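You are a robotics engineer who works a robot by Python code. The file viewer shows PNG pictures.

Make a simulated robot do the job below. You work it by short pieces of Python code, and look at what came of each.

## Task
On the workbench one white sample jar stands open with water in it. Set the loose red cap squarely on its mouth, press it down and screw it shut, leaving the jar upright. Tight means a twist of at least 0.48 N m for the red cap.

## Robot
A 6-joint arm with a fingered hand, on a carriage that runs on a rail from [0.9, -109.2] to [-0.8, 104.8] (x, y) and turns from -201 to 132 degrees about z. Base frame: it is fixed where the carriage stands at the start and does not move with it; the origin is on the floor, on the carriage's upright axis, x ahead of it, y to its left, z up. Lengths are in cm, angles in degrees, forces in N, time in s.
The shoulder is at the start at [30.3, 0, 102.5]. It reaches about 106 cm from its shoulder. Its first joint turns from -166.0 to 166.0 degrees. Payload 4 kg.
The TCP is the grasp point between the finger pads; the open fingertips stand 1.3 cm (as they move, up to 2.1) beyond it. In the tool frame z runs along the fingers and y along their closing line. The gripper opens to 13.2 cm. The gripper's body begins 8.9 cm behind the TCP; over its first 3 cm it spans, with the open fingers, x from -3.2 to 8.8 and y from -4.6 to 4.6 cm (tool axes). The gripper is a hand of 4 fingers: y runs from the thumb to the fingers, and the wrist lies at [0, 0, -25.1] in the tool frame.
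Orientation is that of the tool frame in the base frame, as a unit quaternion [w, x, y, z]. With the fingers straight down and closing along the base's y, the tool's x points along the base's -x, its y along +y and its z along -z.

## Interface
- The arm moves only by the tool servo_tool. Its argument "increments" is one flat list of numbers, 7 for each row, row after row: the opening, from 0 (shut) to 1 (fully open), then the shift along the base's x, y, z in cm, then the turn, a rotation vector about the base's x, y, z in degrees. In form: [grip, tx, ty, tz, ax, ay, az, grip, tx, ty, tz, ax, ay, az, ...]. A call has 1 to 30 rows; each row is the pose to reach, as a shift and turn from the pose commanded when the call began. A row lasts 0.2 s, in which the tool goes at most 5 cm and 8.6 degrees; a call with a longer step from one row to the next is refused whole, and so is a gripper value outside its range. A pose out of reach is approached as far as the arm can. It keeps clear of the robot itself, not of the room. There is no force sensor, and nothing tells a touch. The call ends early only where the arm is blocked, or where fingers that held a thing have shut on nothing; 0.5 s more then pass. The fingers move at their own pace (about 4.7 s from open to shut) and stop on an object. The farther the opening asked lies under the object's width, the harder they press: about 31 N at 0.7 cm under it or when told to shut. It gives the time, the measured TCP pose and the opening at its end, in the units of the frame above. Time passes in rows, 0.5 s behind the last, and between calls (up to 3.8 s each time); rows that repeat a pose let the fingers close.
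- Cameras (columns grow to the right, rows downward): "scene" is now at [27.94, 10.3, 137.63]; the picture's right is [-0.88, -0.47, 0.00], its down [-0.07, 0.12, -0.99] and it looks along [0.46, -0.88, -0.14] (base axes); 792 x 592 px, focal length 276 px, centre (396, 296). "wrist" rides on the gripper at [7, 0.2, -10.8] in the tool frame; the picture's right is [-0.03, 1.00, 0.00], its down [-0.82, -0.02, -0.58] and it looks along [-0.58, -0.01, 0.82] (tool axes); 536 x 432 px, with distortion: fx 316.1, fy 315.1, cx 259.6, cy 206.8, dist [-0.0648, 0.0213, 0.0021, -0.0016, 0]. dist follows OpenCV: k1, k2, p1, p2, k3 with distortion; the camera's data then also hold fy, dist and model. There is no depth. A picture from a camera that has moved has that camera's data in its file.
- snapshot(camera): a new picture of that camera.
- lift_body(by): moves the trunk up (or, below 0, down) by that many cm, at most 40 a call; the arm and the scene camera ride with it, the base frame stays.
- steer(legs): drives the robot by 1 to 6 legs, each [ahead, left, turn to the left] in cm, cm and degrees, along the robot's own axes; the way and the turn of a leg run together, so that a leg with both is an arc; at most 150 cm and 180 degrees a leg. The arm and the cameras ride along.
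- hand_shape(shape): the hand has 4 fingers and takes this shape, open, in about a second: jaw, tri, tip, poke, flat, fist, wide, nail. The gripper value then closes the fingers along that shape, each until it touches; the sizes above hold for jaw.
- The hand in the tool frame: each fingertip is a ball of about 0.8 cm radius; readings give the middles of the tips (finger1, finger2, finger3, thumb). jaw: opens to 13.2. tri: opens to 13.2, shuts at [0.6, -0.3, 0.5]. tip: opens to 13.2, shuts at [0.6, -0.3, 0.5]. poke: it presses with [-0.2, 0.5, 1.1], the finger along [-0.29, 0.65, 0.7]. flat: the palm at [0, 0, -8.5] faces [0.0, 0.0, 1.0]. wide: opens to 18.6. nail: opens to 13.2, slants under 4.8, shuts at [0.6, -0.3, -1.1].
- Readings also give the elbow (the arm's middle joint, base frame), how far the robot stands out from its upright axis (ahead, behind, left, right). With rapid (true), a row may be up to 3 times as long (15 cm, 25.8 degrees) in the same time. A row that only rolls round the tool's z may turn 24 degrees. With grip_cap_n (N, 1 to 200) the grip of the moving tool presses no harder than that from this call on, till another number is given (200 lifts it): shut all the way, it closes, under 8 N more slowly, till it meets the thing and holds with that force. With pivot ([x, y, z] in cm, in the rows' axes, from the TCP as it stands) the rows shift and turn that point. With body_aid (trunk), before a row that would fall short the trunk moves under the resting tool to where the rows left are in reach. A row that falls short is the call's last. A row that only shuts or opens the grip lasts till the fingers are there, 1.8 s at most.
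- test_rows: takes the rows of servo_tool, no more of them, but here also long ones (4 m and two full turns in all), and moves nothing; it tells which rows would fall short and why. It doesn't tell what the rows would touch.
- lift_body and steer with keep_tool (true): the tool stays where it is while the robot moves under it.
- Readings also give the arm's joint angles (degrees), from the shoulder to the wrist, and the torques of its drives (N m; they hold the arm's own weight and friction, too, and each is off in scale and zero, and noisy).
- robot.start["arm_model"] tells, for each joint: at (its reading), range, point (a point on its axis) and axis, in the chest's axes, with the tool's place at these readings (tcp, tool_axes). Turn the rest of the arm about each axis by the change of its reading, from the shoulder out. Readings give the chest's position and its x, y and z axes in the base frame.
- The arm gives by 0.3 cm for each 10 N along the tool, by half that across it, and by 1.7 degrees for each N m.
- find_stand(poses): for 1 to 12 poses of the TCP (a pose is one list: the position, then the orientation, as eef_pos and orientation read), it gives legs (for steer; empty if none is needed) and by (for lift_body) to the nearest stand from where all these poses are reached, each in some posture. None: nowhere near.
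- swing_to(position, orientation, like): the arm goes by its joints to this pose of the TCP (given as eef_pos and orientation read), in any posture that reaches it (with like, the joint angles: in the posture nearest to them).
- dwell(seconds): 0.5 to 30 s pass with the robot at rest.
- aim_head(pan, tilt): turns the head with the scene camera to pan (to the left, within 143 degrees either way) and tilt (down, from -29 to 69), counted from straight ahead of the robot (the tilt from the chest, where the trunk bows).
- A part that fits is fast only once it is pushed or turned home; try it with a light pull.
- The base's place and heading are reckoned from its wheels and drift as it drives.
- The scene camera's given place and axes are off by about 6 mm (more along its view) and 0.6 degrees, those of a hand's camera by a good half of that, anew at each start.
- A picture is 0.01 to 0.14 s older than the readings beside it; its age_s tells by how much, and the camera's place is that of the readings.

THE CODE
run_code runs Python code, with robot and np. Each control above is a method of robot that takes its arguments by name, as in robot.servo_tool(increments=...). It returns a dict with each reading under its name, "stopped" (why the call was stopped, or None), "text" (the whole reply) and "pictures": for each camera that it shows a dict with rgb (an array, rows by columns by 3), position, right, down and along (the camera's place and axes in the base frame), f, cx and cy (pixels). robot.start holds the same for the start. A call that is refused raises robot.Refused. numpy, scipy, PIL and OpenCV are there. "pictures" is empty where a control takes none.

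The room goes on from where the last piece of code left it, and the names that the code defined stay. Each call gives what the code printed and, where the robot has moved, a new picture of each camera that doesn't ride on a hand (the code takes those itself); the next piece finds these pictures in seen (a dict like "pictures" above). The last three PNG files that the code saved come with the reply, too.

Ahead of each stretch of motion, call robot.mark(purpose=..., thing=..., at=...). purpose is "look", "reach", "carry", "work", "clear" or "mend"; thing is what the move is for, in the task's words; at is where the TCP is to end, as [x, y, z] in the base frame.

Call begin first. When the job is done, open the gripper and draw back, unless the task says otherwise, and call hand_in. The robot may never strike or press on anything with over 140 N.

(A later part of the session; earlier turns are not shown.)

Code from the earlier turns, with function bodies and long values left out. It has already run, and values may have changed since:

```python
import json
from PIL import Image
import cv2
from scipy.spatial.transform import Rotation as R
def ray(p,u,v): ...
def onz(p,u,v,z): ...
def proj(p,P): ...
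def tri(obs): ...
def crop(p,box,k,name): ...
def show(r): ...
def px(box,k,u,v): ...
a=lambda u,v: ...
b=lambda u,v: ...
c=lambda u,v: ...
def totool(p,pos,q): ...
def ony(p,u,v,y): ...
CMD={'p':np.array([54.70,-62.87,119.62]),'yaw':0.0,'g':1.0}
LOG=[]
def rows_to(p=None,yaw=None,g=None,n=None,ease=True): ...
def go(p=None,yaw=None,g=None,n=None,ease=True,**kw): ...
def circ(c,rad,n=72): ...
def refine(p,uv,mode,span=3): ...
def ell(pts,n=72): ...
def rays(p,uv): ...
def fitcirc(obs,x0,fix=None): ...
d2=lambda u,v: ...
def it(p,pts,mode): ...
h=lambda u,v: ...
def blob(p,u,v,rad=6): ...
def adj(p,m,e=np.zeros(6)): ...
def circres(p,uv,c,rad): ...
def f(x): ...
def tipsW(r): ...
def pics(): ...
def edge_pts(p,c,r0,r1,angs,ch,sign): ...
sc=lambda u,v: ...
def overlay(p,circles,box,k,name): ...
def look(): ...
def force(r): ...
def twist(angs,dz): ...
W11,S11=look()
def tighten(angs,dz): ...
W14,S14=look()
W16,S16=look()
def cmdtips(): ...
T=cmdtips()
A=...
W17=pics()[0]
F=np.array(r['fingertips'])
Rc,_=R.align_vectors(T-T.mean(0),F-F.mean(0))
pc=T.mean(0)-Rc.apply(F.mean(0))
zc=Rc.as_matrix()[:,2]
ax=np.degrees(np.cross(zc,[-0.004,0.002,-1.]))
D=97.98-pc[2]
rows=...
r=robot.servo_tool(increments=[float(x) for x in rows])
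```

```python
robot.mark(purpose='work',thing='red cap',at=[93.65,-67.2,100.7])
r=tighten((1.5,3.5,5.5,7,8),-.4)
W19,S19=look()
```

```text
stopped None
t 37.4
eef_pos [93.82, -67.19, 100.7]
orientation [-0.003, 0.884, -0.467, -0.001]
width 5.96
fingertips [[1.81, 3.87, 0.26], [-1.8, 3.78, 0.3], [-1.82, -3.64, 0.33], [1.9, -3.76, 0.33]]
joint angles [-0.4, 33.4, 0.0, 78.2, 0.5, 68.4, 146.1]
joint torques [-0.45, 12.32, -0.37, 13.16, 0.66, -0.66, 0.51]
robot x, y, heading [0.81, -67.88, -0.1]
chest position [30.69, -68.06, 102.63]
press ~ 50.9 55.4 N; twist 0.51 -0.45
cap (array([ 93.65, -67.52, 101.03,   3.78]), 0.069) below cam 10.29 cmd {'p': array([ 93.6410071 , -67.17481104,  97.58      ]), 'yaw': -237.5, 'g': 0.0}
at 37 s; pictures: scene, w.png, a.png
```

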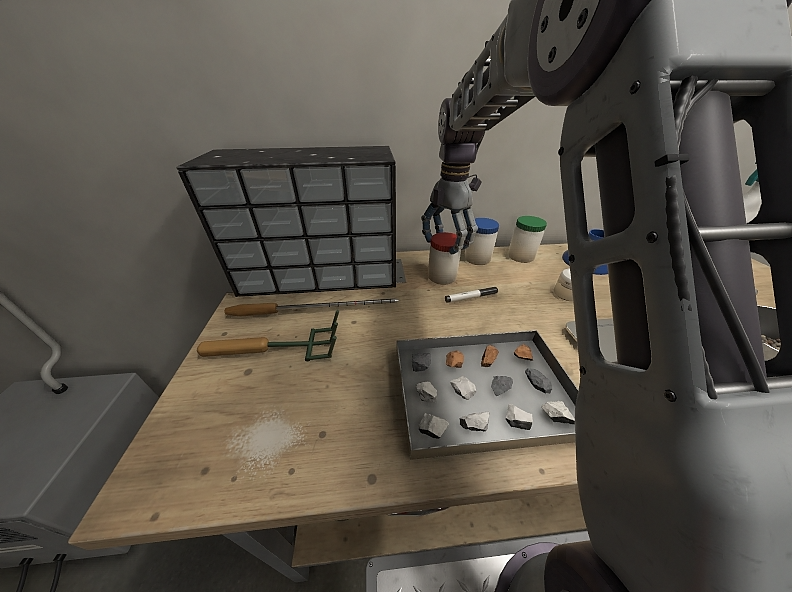

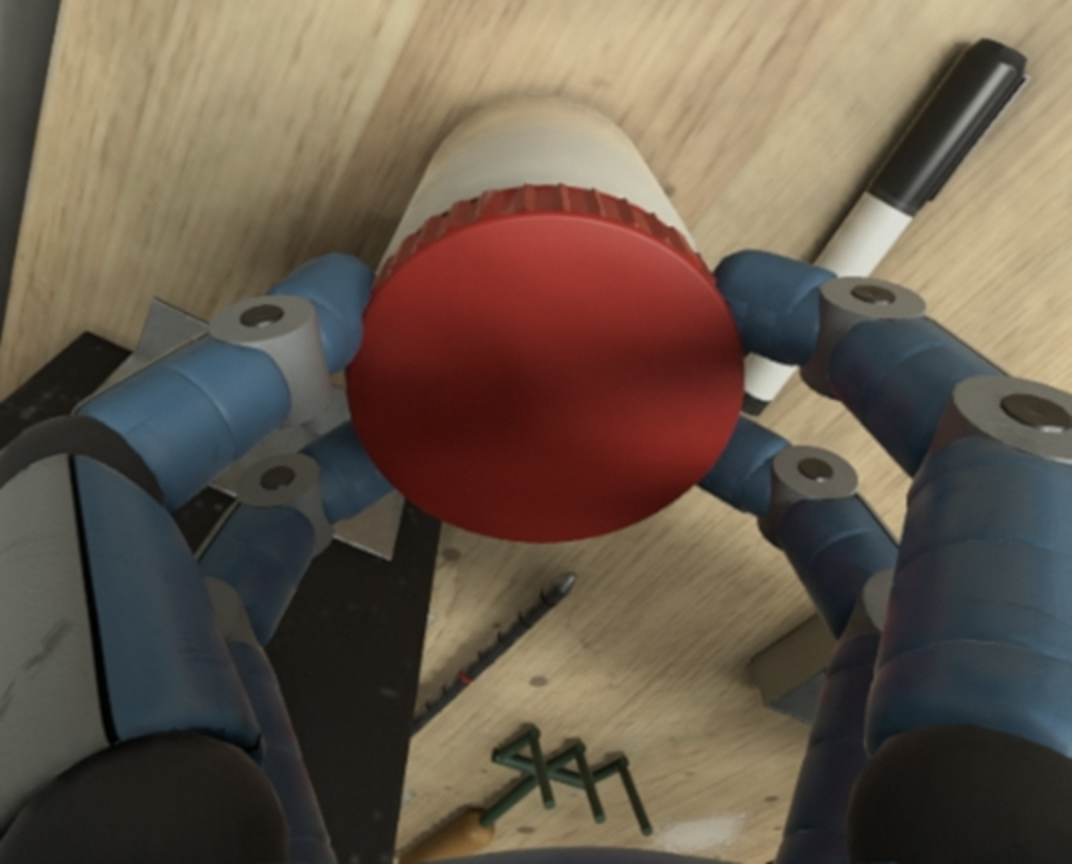

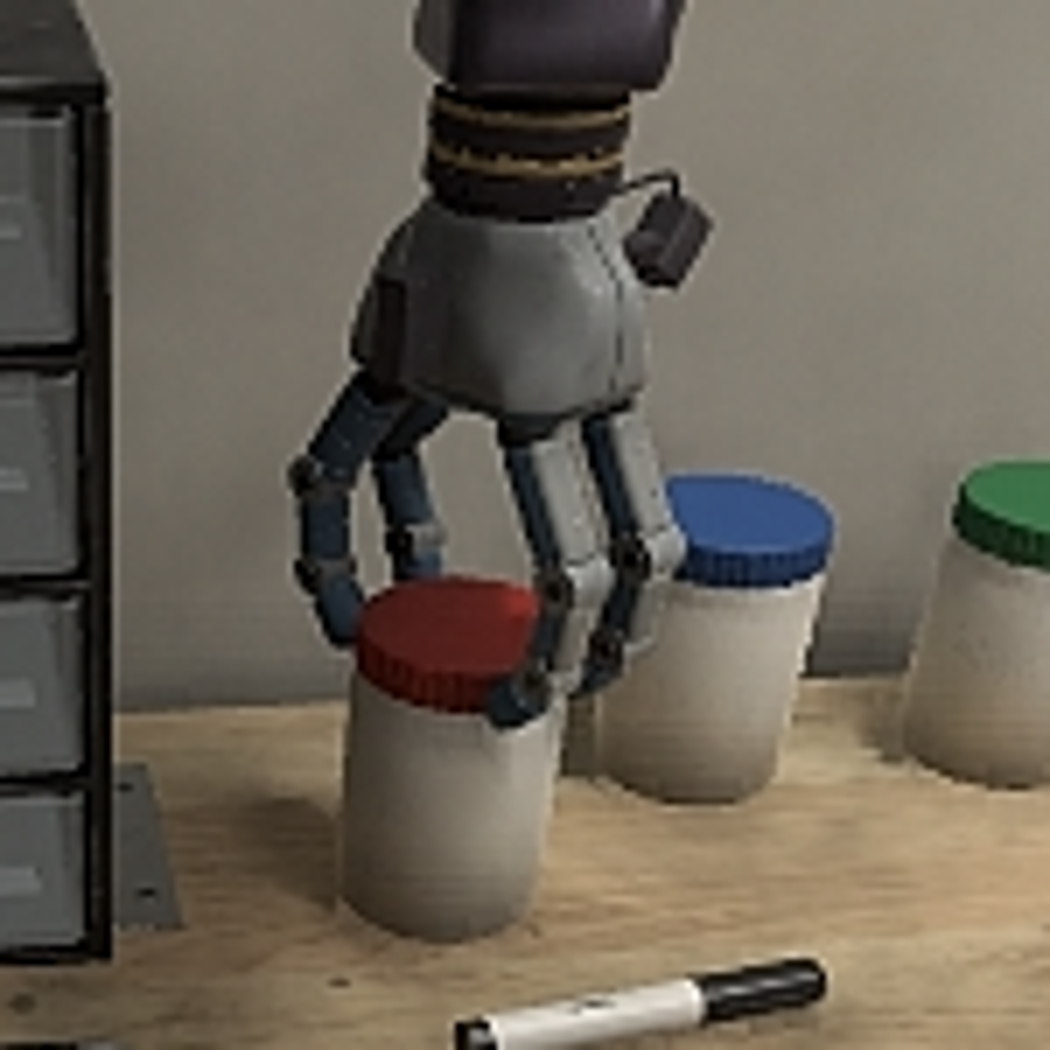

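```python
robot.mark(purpose='work',thing='red cap',at=[93.65,-67.2,100.7])
r=tighten((1.5,3,4.5,6,7),-.2)
W20,S20=look()
t=robot.test_rows(increments=[0.,0,0,0,0,0,0]); print(t.keys())
```

```text
stopped None
t 38.6
eef_pos [93.8, -67.2, 100.68]
orientation [-0.01, 0.854, -0.52, 0.001]
width 5.98
fingertips [[1.79, 3.79, 0.27], [-1.8, 3.78, 0.3], [-1.82, -3.7, 0.29], [1.9, -3.76, 0.33]]
joint angles [-0.2, 33.1, 0.0, 78.7, 1.0, 67.6, 152.7]
joint torques [-0.23, 14.48, -0.35, 15.47, 0.37, 0.15, 0.55]
robot x, y, heading [0.81, -67.88, -0.1]
chest position [30.68, -68.05, 102.64]
press ~ 54.4 61.3 N; twist 0.55 -0.23
cap (array([ 93.55, -67.62, 101.  ,   3.78]), 0.064) below cam 10.22 cmd {'p': array([ 93.6410071 , -67.17481104,  97.38      ]), 'yaw': -244.5, 'g': 0.0}
dict_keys(['stopped', 'text', 'every row is in reach', 'fingertips at the last pose, as now bent (base frame)', 'pictures'])
at 39 s; pictures: scene, w.png, a.png
```

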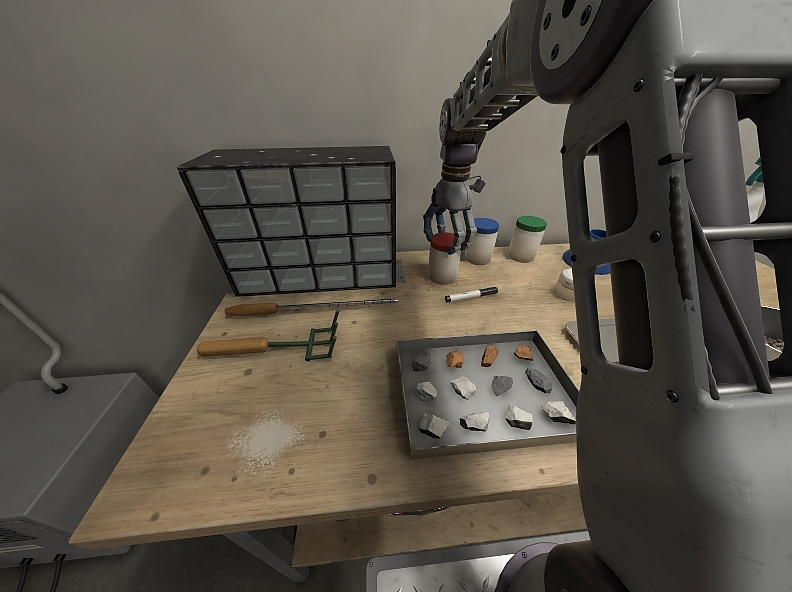

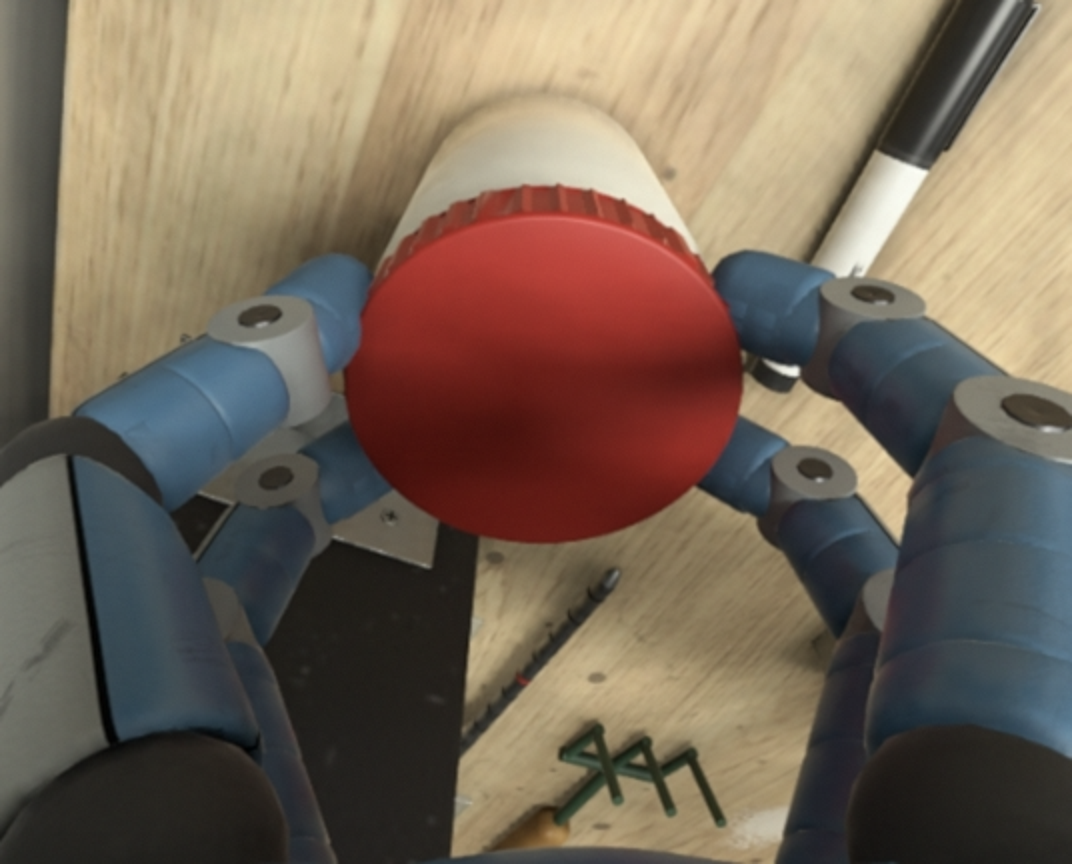

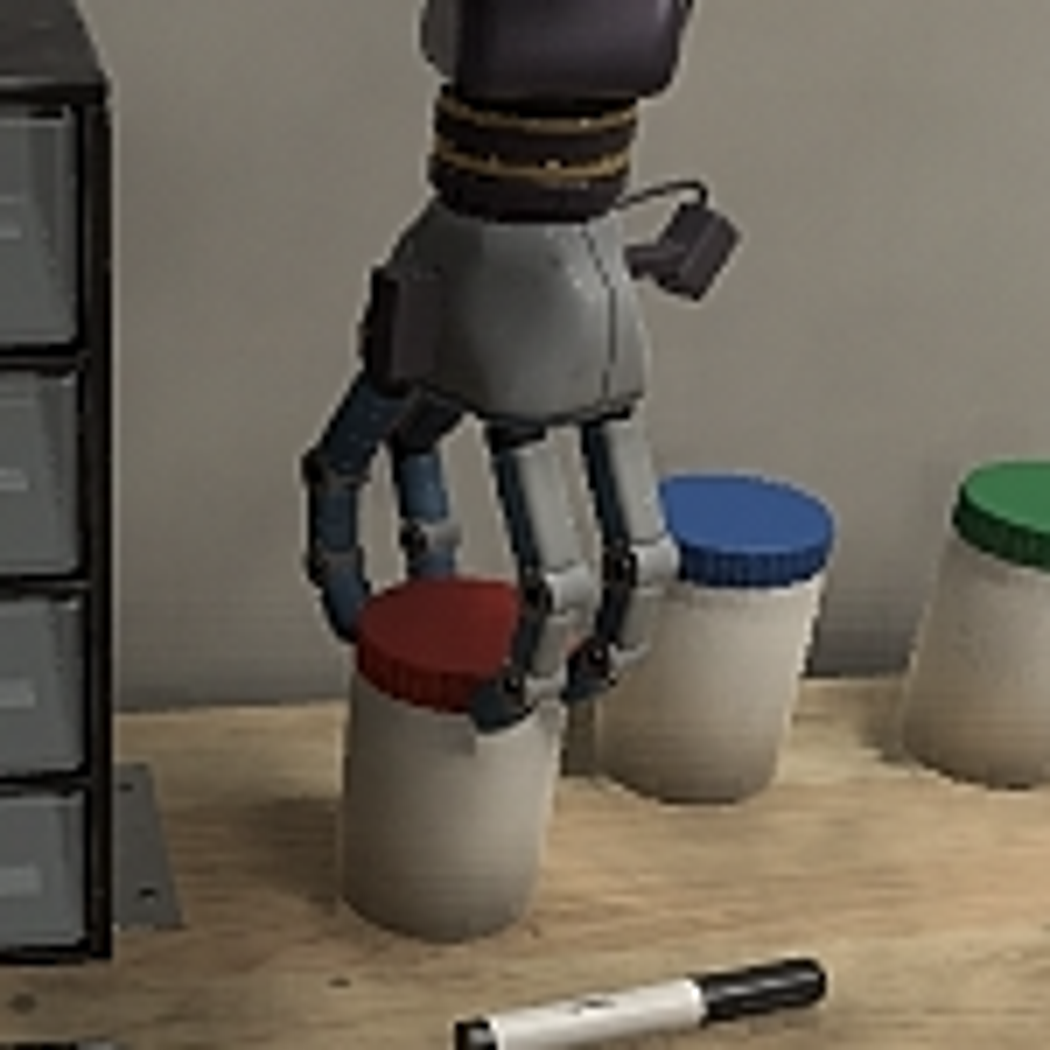

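```python
robot.mark(purpose='work',thing='red cap',at=[93.65,-67.2,100.7])
r=tighten((1.5,3,4.5,5.5,6),-.15)
W21,S21=look()
```

```text
stopped stopped in row 5: the arm was blocked; the commanded pose is now the measured one
t 39.9
eef_pos [94.11, -67.36, 100.91]
orientation [-0.007, 0.834, -0.552, 0.001]
width 6.0
fingertips [[1.86, 3.85, 0.27], [-1.79, 3.83, 0.41], [-1.84, -3.68, 0.43], [1.9, -3.76, 0.33]]
joint angles [-0.3, 33.2, 0.0, 77.9, 0.7, 68.5, 157.3]
joint torques [-0.02, -13.81, -0.38, -4.62, 0.15, 0.15, 0.06]
robot x, y, heading [0.81, -67.88, -0.1]
chest position [30.84, -67.98, 102.48]
press ~ 9.0 9.8 N; twist 0.06 -0.02
cap (array([ 93.8 , -67.52, 101.39,   3.78]), 0.015) below cam 10.14 cmd {'p': array([ 93.6410071 , -67.17481104,  97.23      ]), 'yaw': -250.5, 'g': 0.0}
at 40 s; pictures: scene, w.png, a.png
```

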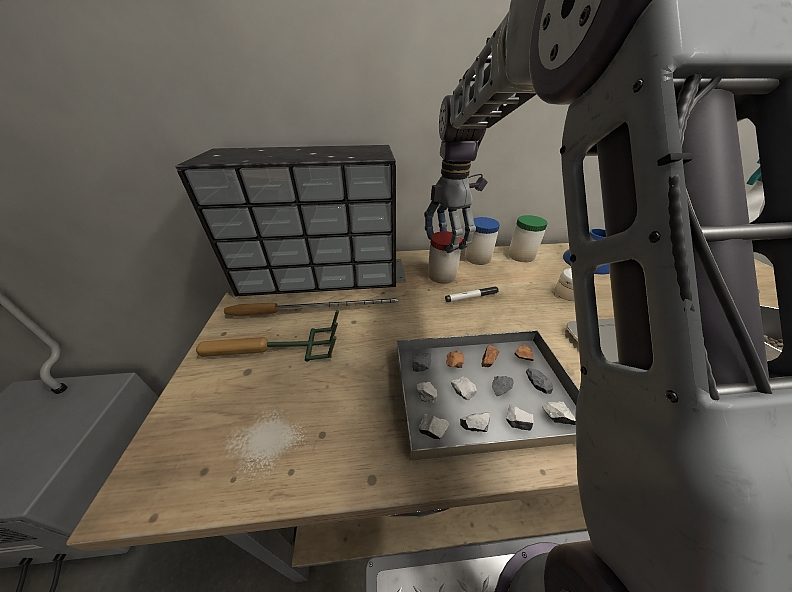

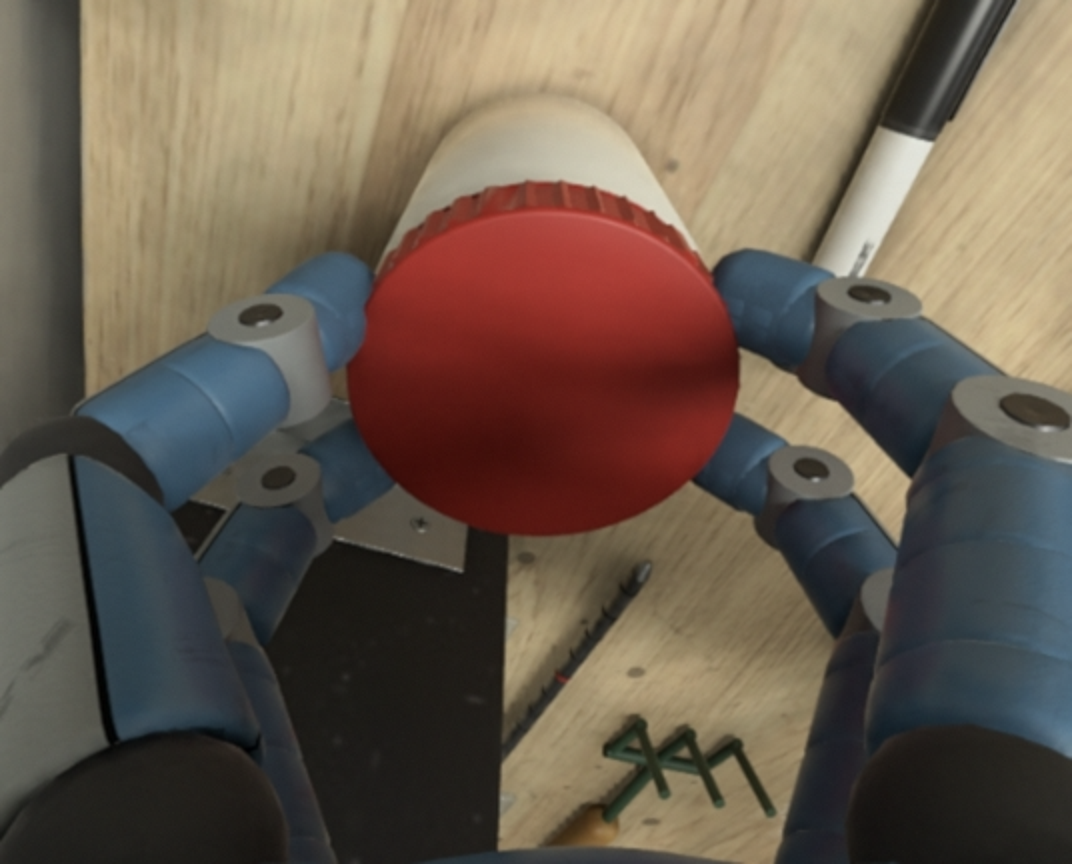

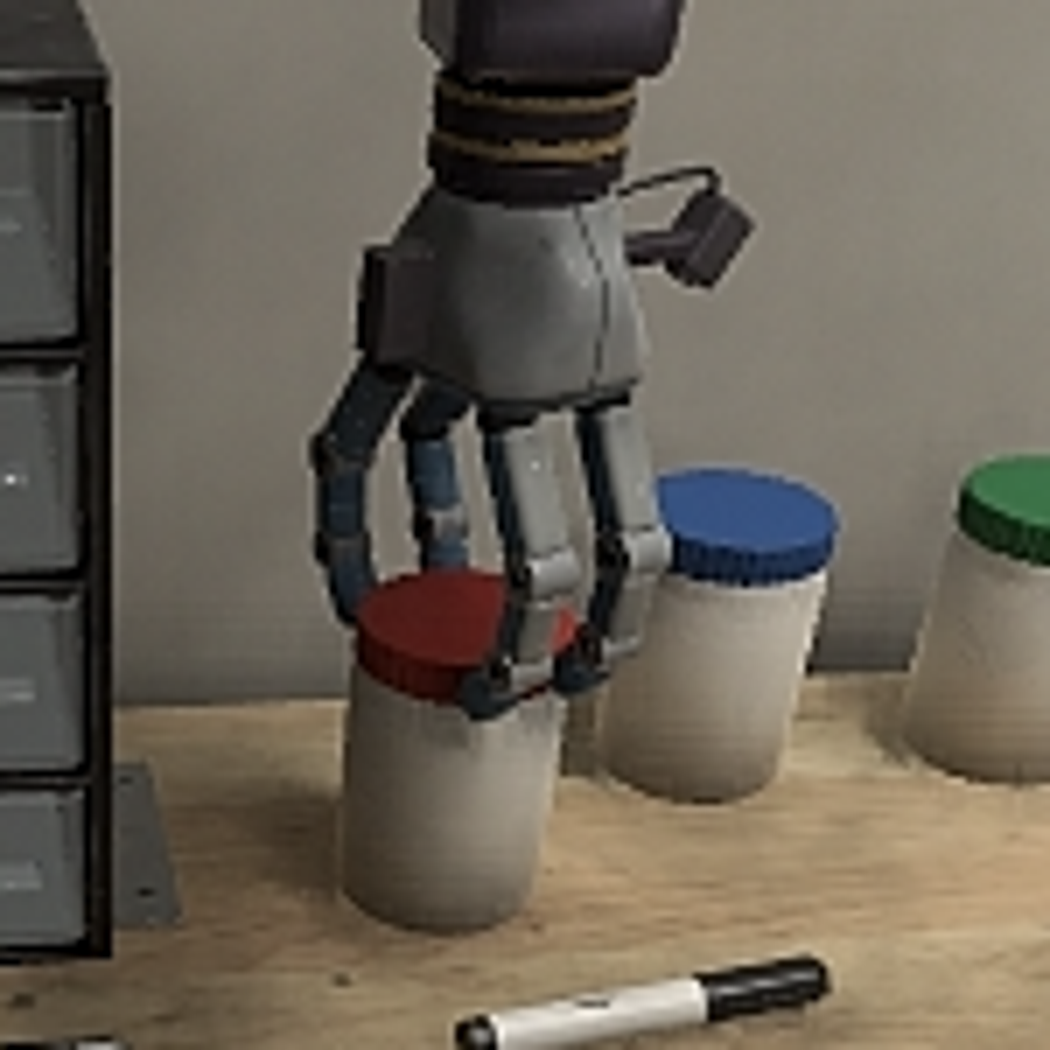

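```python
robot.mark(purpose='work',thing='red cap',at=[94.1,-67.35,101.6])
r=robot.servo_tool(increments=[0.,0,0,.3,0,0,0, 0.,0,0,.7,0,0,0, 0.,0,0,1.1,0,0,0, 0.,0,0,1.35,0,0,0]); show(r); force(r)
W22,S22=look()
A=np.concatenate([cv2.resize(S['rgb'][215:295,415:480],None,fx=8,fy=8,interpolation=cv2.INTER_CUBIC) for S in (S21,S22)],1); Image.fromarray(A).save('a.png')
```

```text
stopped None
t 40.9
eef_pos [94.07, -67.24, 101.68]
orientation [-0.008, 0.832, -0.555, -0.001]
width 6.0
fingertips [[1.75, 3.91, 0.38], [-1.79, 3.83, 0.41], [-1.84, -3.68, 0.43], [1.9, -3.76, 0.33]]
joint angles [-0.3, 32.7, 0.0, 77.4, 0.8, 69.4, 157.7]
joint torques [0.28, -21.45, -0.32, -10.04, -0.02, -0.01, -0.03]
robot x, y, heading [0.81, -67.88, -0.1]
chest position [30.86, -67.98, 102.51]
press ~ -3.3 -4.1 N; twist -0.03 0.28
cap (array([ 93.76, -67.39, 102.1 ,   3.78]), 0.02) below cam 10.19 cmd {'p': array([ 93.6410071 , -67.17481104,  97.23      ]), 'yaw': -250.5, 'g': 0.0}
at 41 s; pictures: scene, w.png, a.png
```

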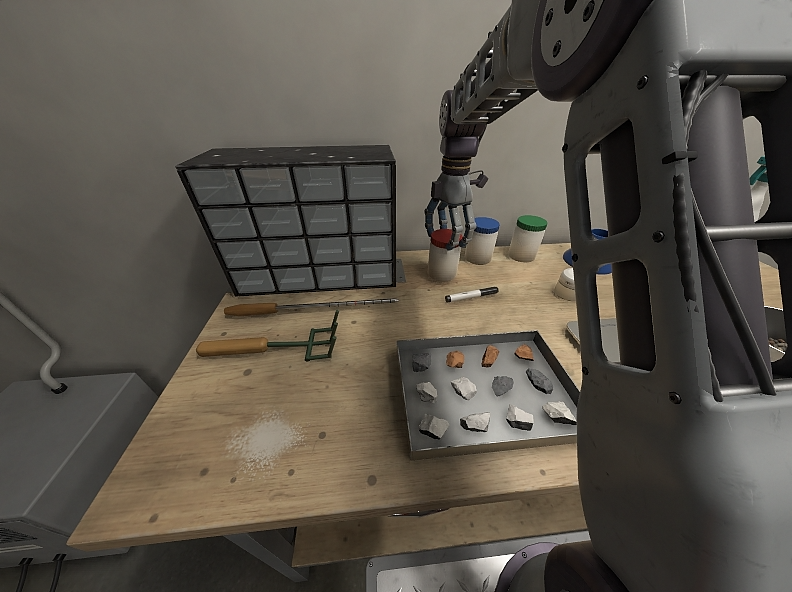

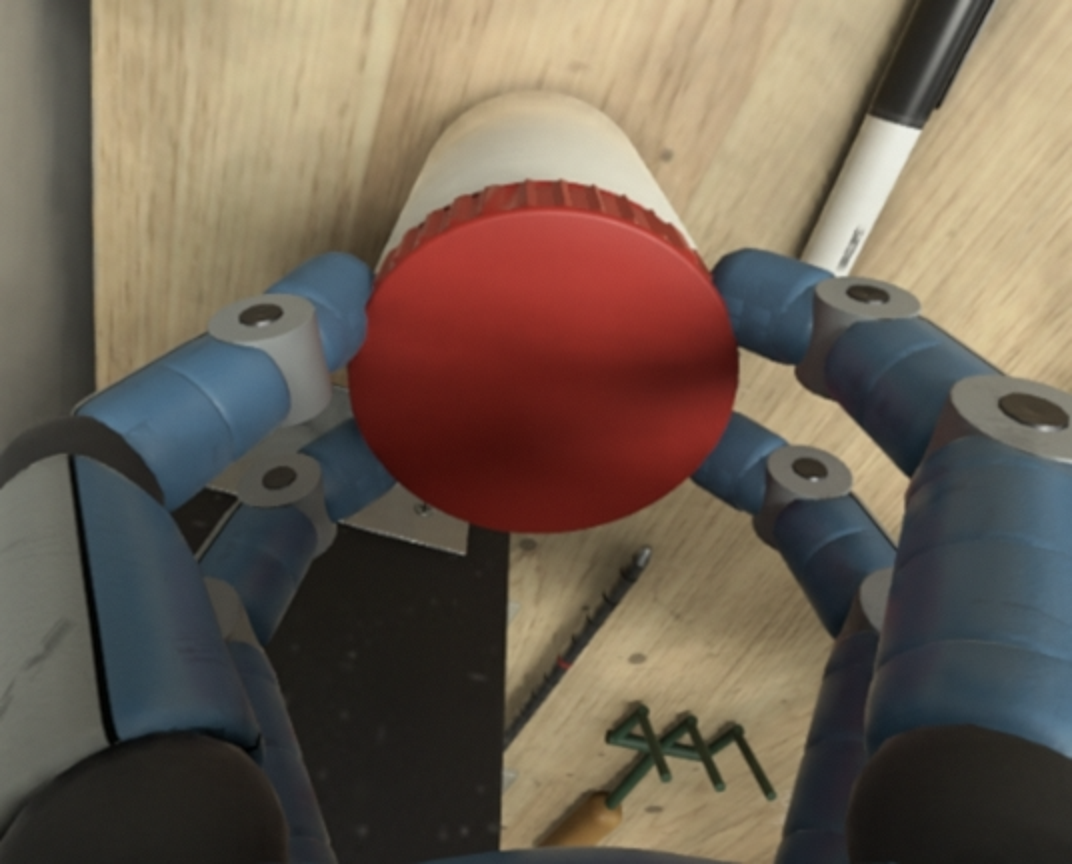

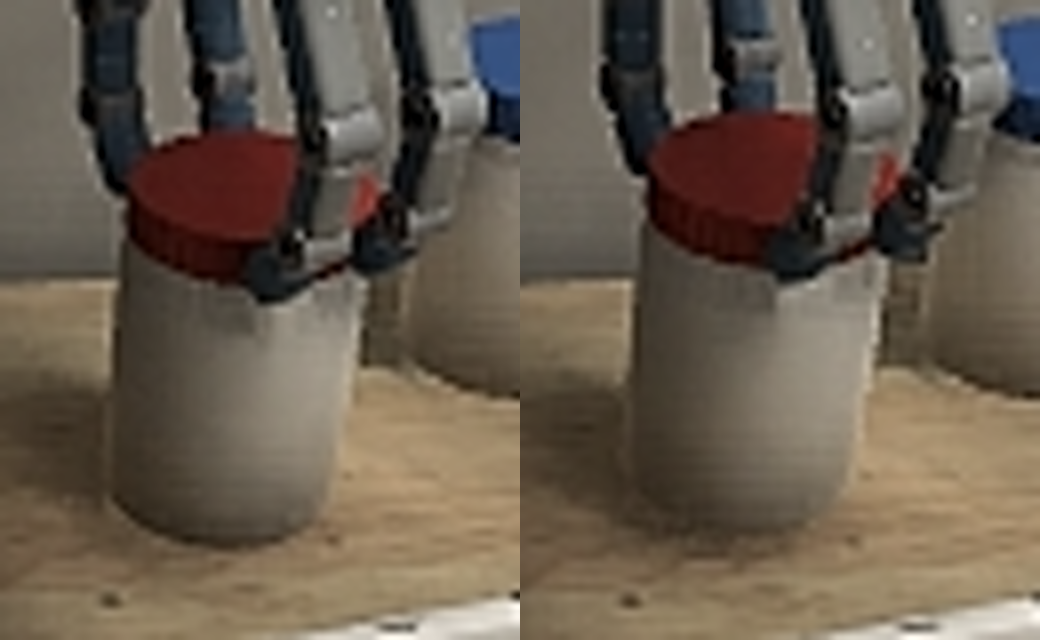

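```python
robot.mark(purpose='carry',thing='white sample jar',at=[94.1,-67.3,100.95])
r=robot.servo_tool(increments=[0.,0,0,-.35,0,0,0, 0.,0,0,-.7,0,0,0, 0.,0,0,-.95,0,0,0]); show(r); force(r)
assert r['stopped'] is None and r['joint torques'][1]>-20.6
robot.mark(purpose='clear',thing='red cap',at=[80.1,-69.3,117.0])
rows=[0.68,0,0,0,0,0,0]
r=robot.servo_tool(increments=rows); print(r['width'],r['stopped']); assert r['width']>8
rows=[]
for dx,dz in ((0,.7),(0,2.2),(0,4.4),(-.6,7),(-2,9.6),(-4.3,12),(-7,13.8),(-9.8,15),(-12,15.7),(-13.5,16),(-14,16.1)):
    rows+=[0.68,dx,dx/7,dz,0,0,0]
r=robot.servo_tool(increments=[float(x) for x in rows]); show(r)
W23,S23=pics(); crop(S23,(370,180,530,330),7,'a.png'); crop(W23,(0,0,536,432),2,'w.png')
```

```text
stopped None
t 41.7
eef_pos [94.08, -67.19, 101.0]
orientation [-0.009, 0.832, -0.555, 0.0]
width 6.0
fingertips [[1.75, 3.91, 0.38], [-1.79, 3.83, 0.41], [-1.84, -3.68, 0.43], [1.9, -3.76, 0.33]]
joint angles [-0.3, 33.0, 0.0, 78.0, 0.8, 68.4, 157.7]
joint torques [-0.06, -17.98, -0.37, -7.88, -0.08, 0.02, 0.03]
robot x, y, heading [0.81, -67.88, -0.1]
chest position [30.84, -67.98, 102.52]
press ~ 2.3 1.4 N; twist 0.03 -0.06
8.89 None
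stopped None
t 46.1
eef_pos [80.07, -69.19, 116.88]
orientation [-0.009, 0.832, -0.555, 0.0]
width 8.96
fingertips [[1.79, 5.17, 0.5], [-1.79, 5.29, 0.5], [-1.83, -5.34, 0.58], [1.89, -5.29, 0.61]]
joint angles [2.0, 9.8, 0.0, 88.7, 0.8, 80.9, 155.5]
joint torques [-0.09, -11.37, -0.31, -9.07, -0.08, 0.01, 0.02]
robot x, y, heading [0.81, -67.88, -0.1]
chest position [30.85, -67.98, 102.52]
at 46 s; pictures: scene, a.png, w.png
```

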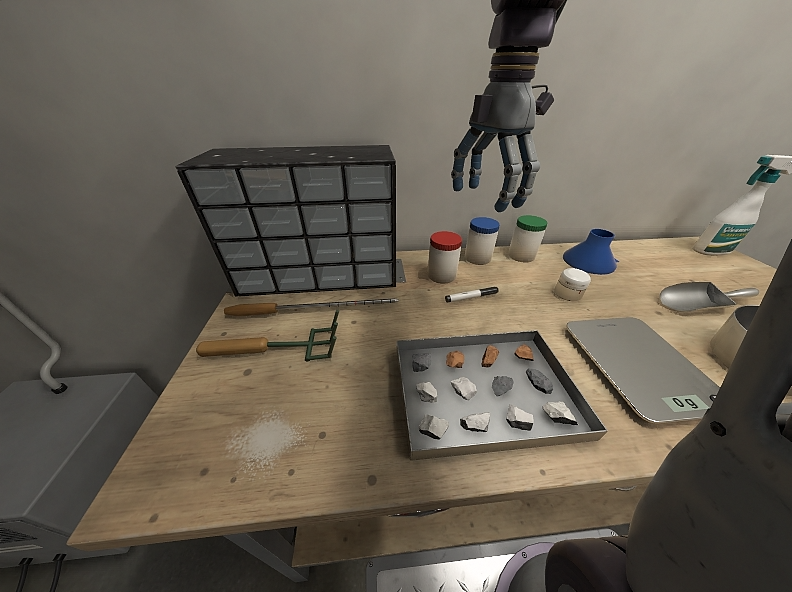

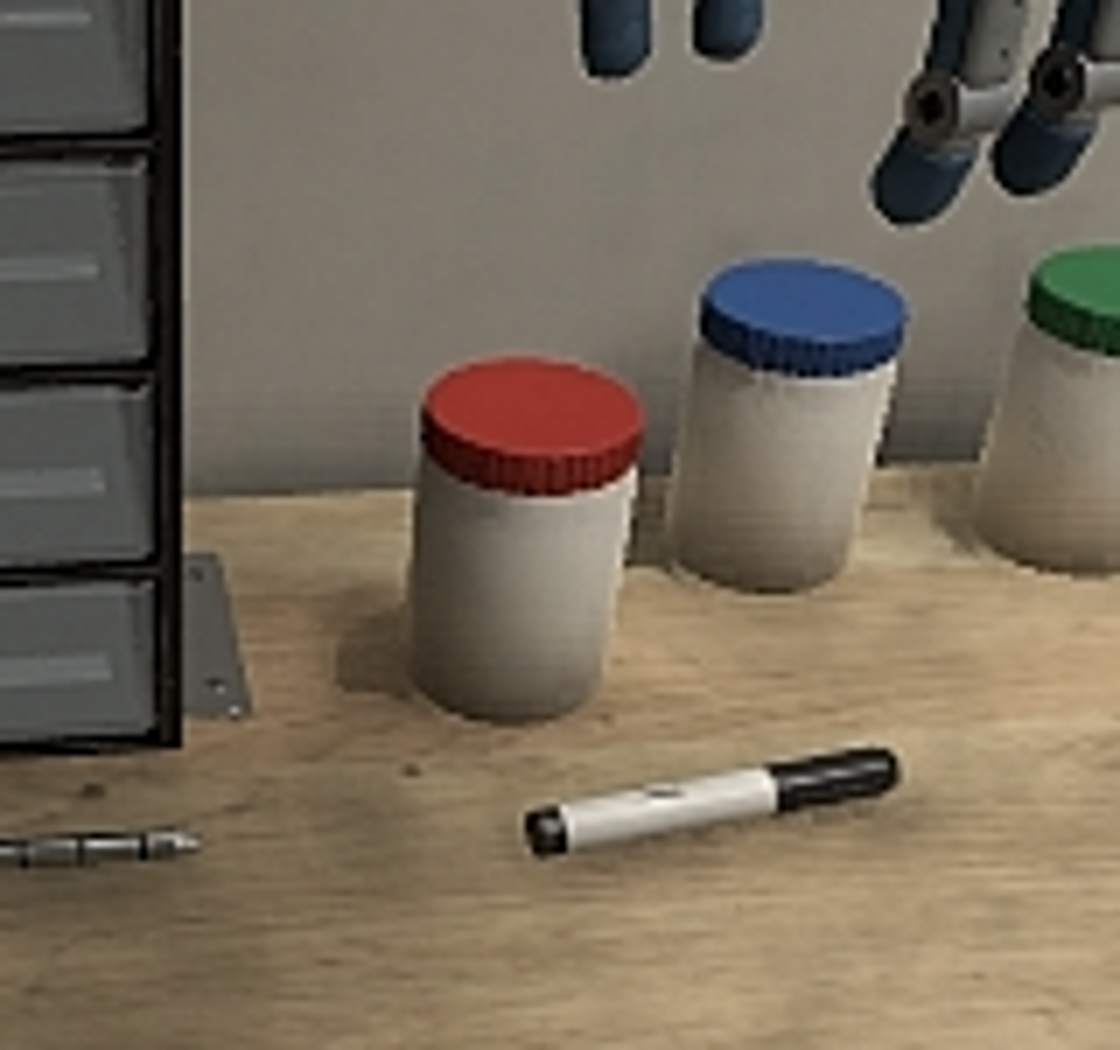

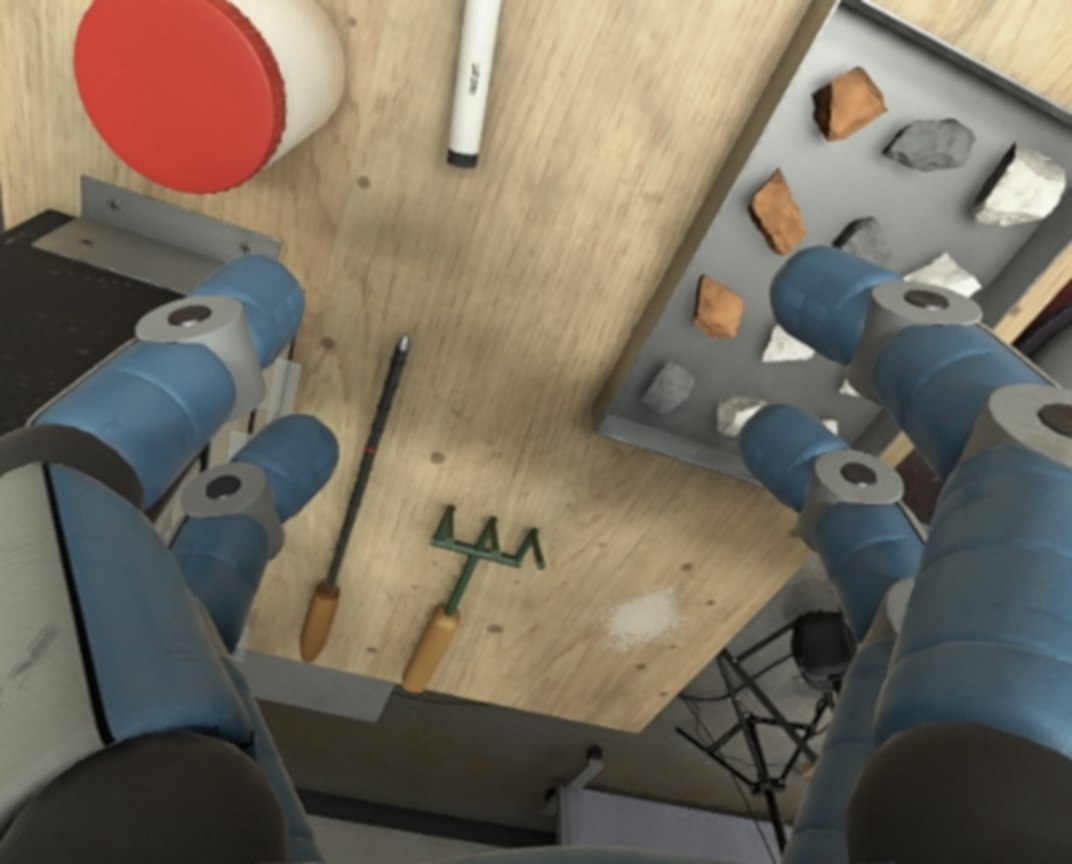

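Request:
hand_in()

```text
Handed in.
```

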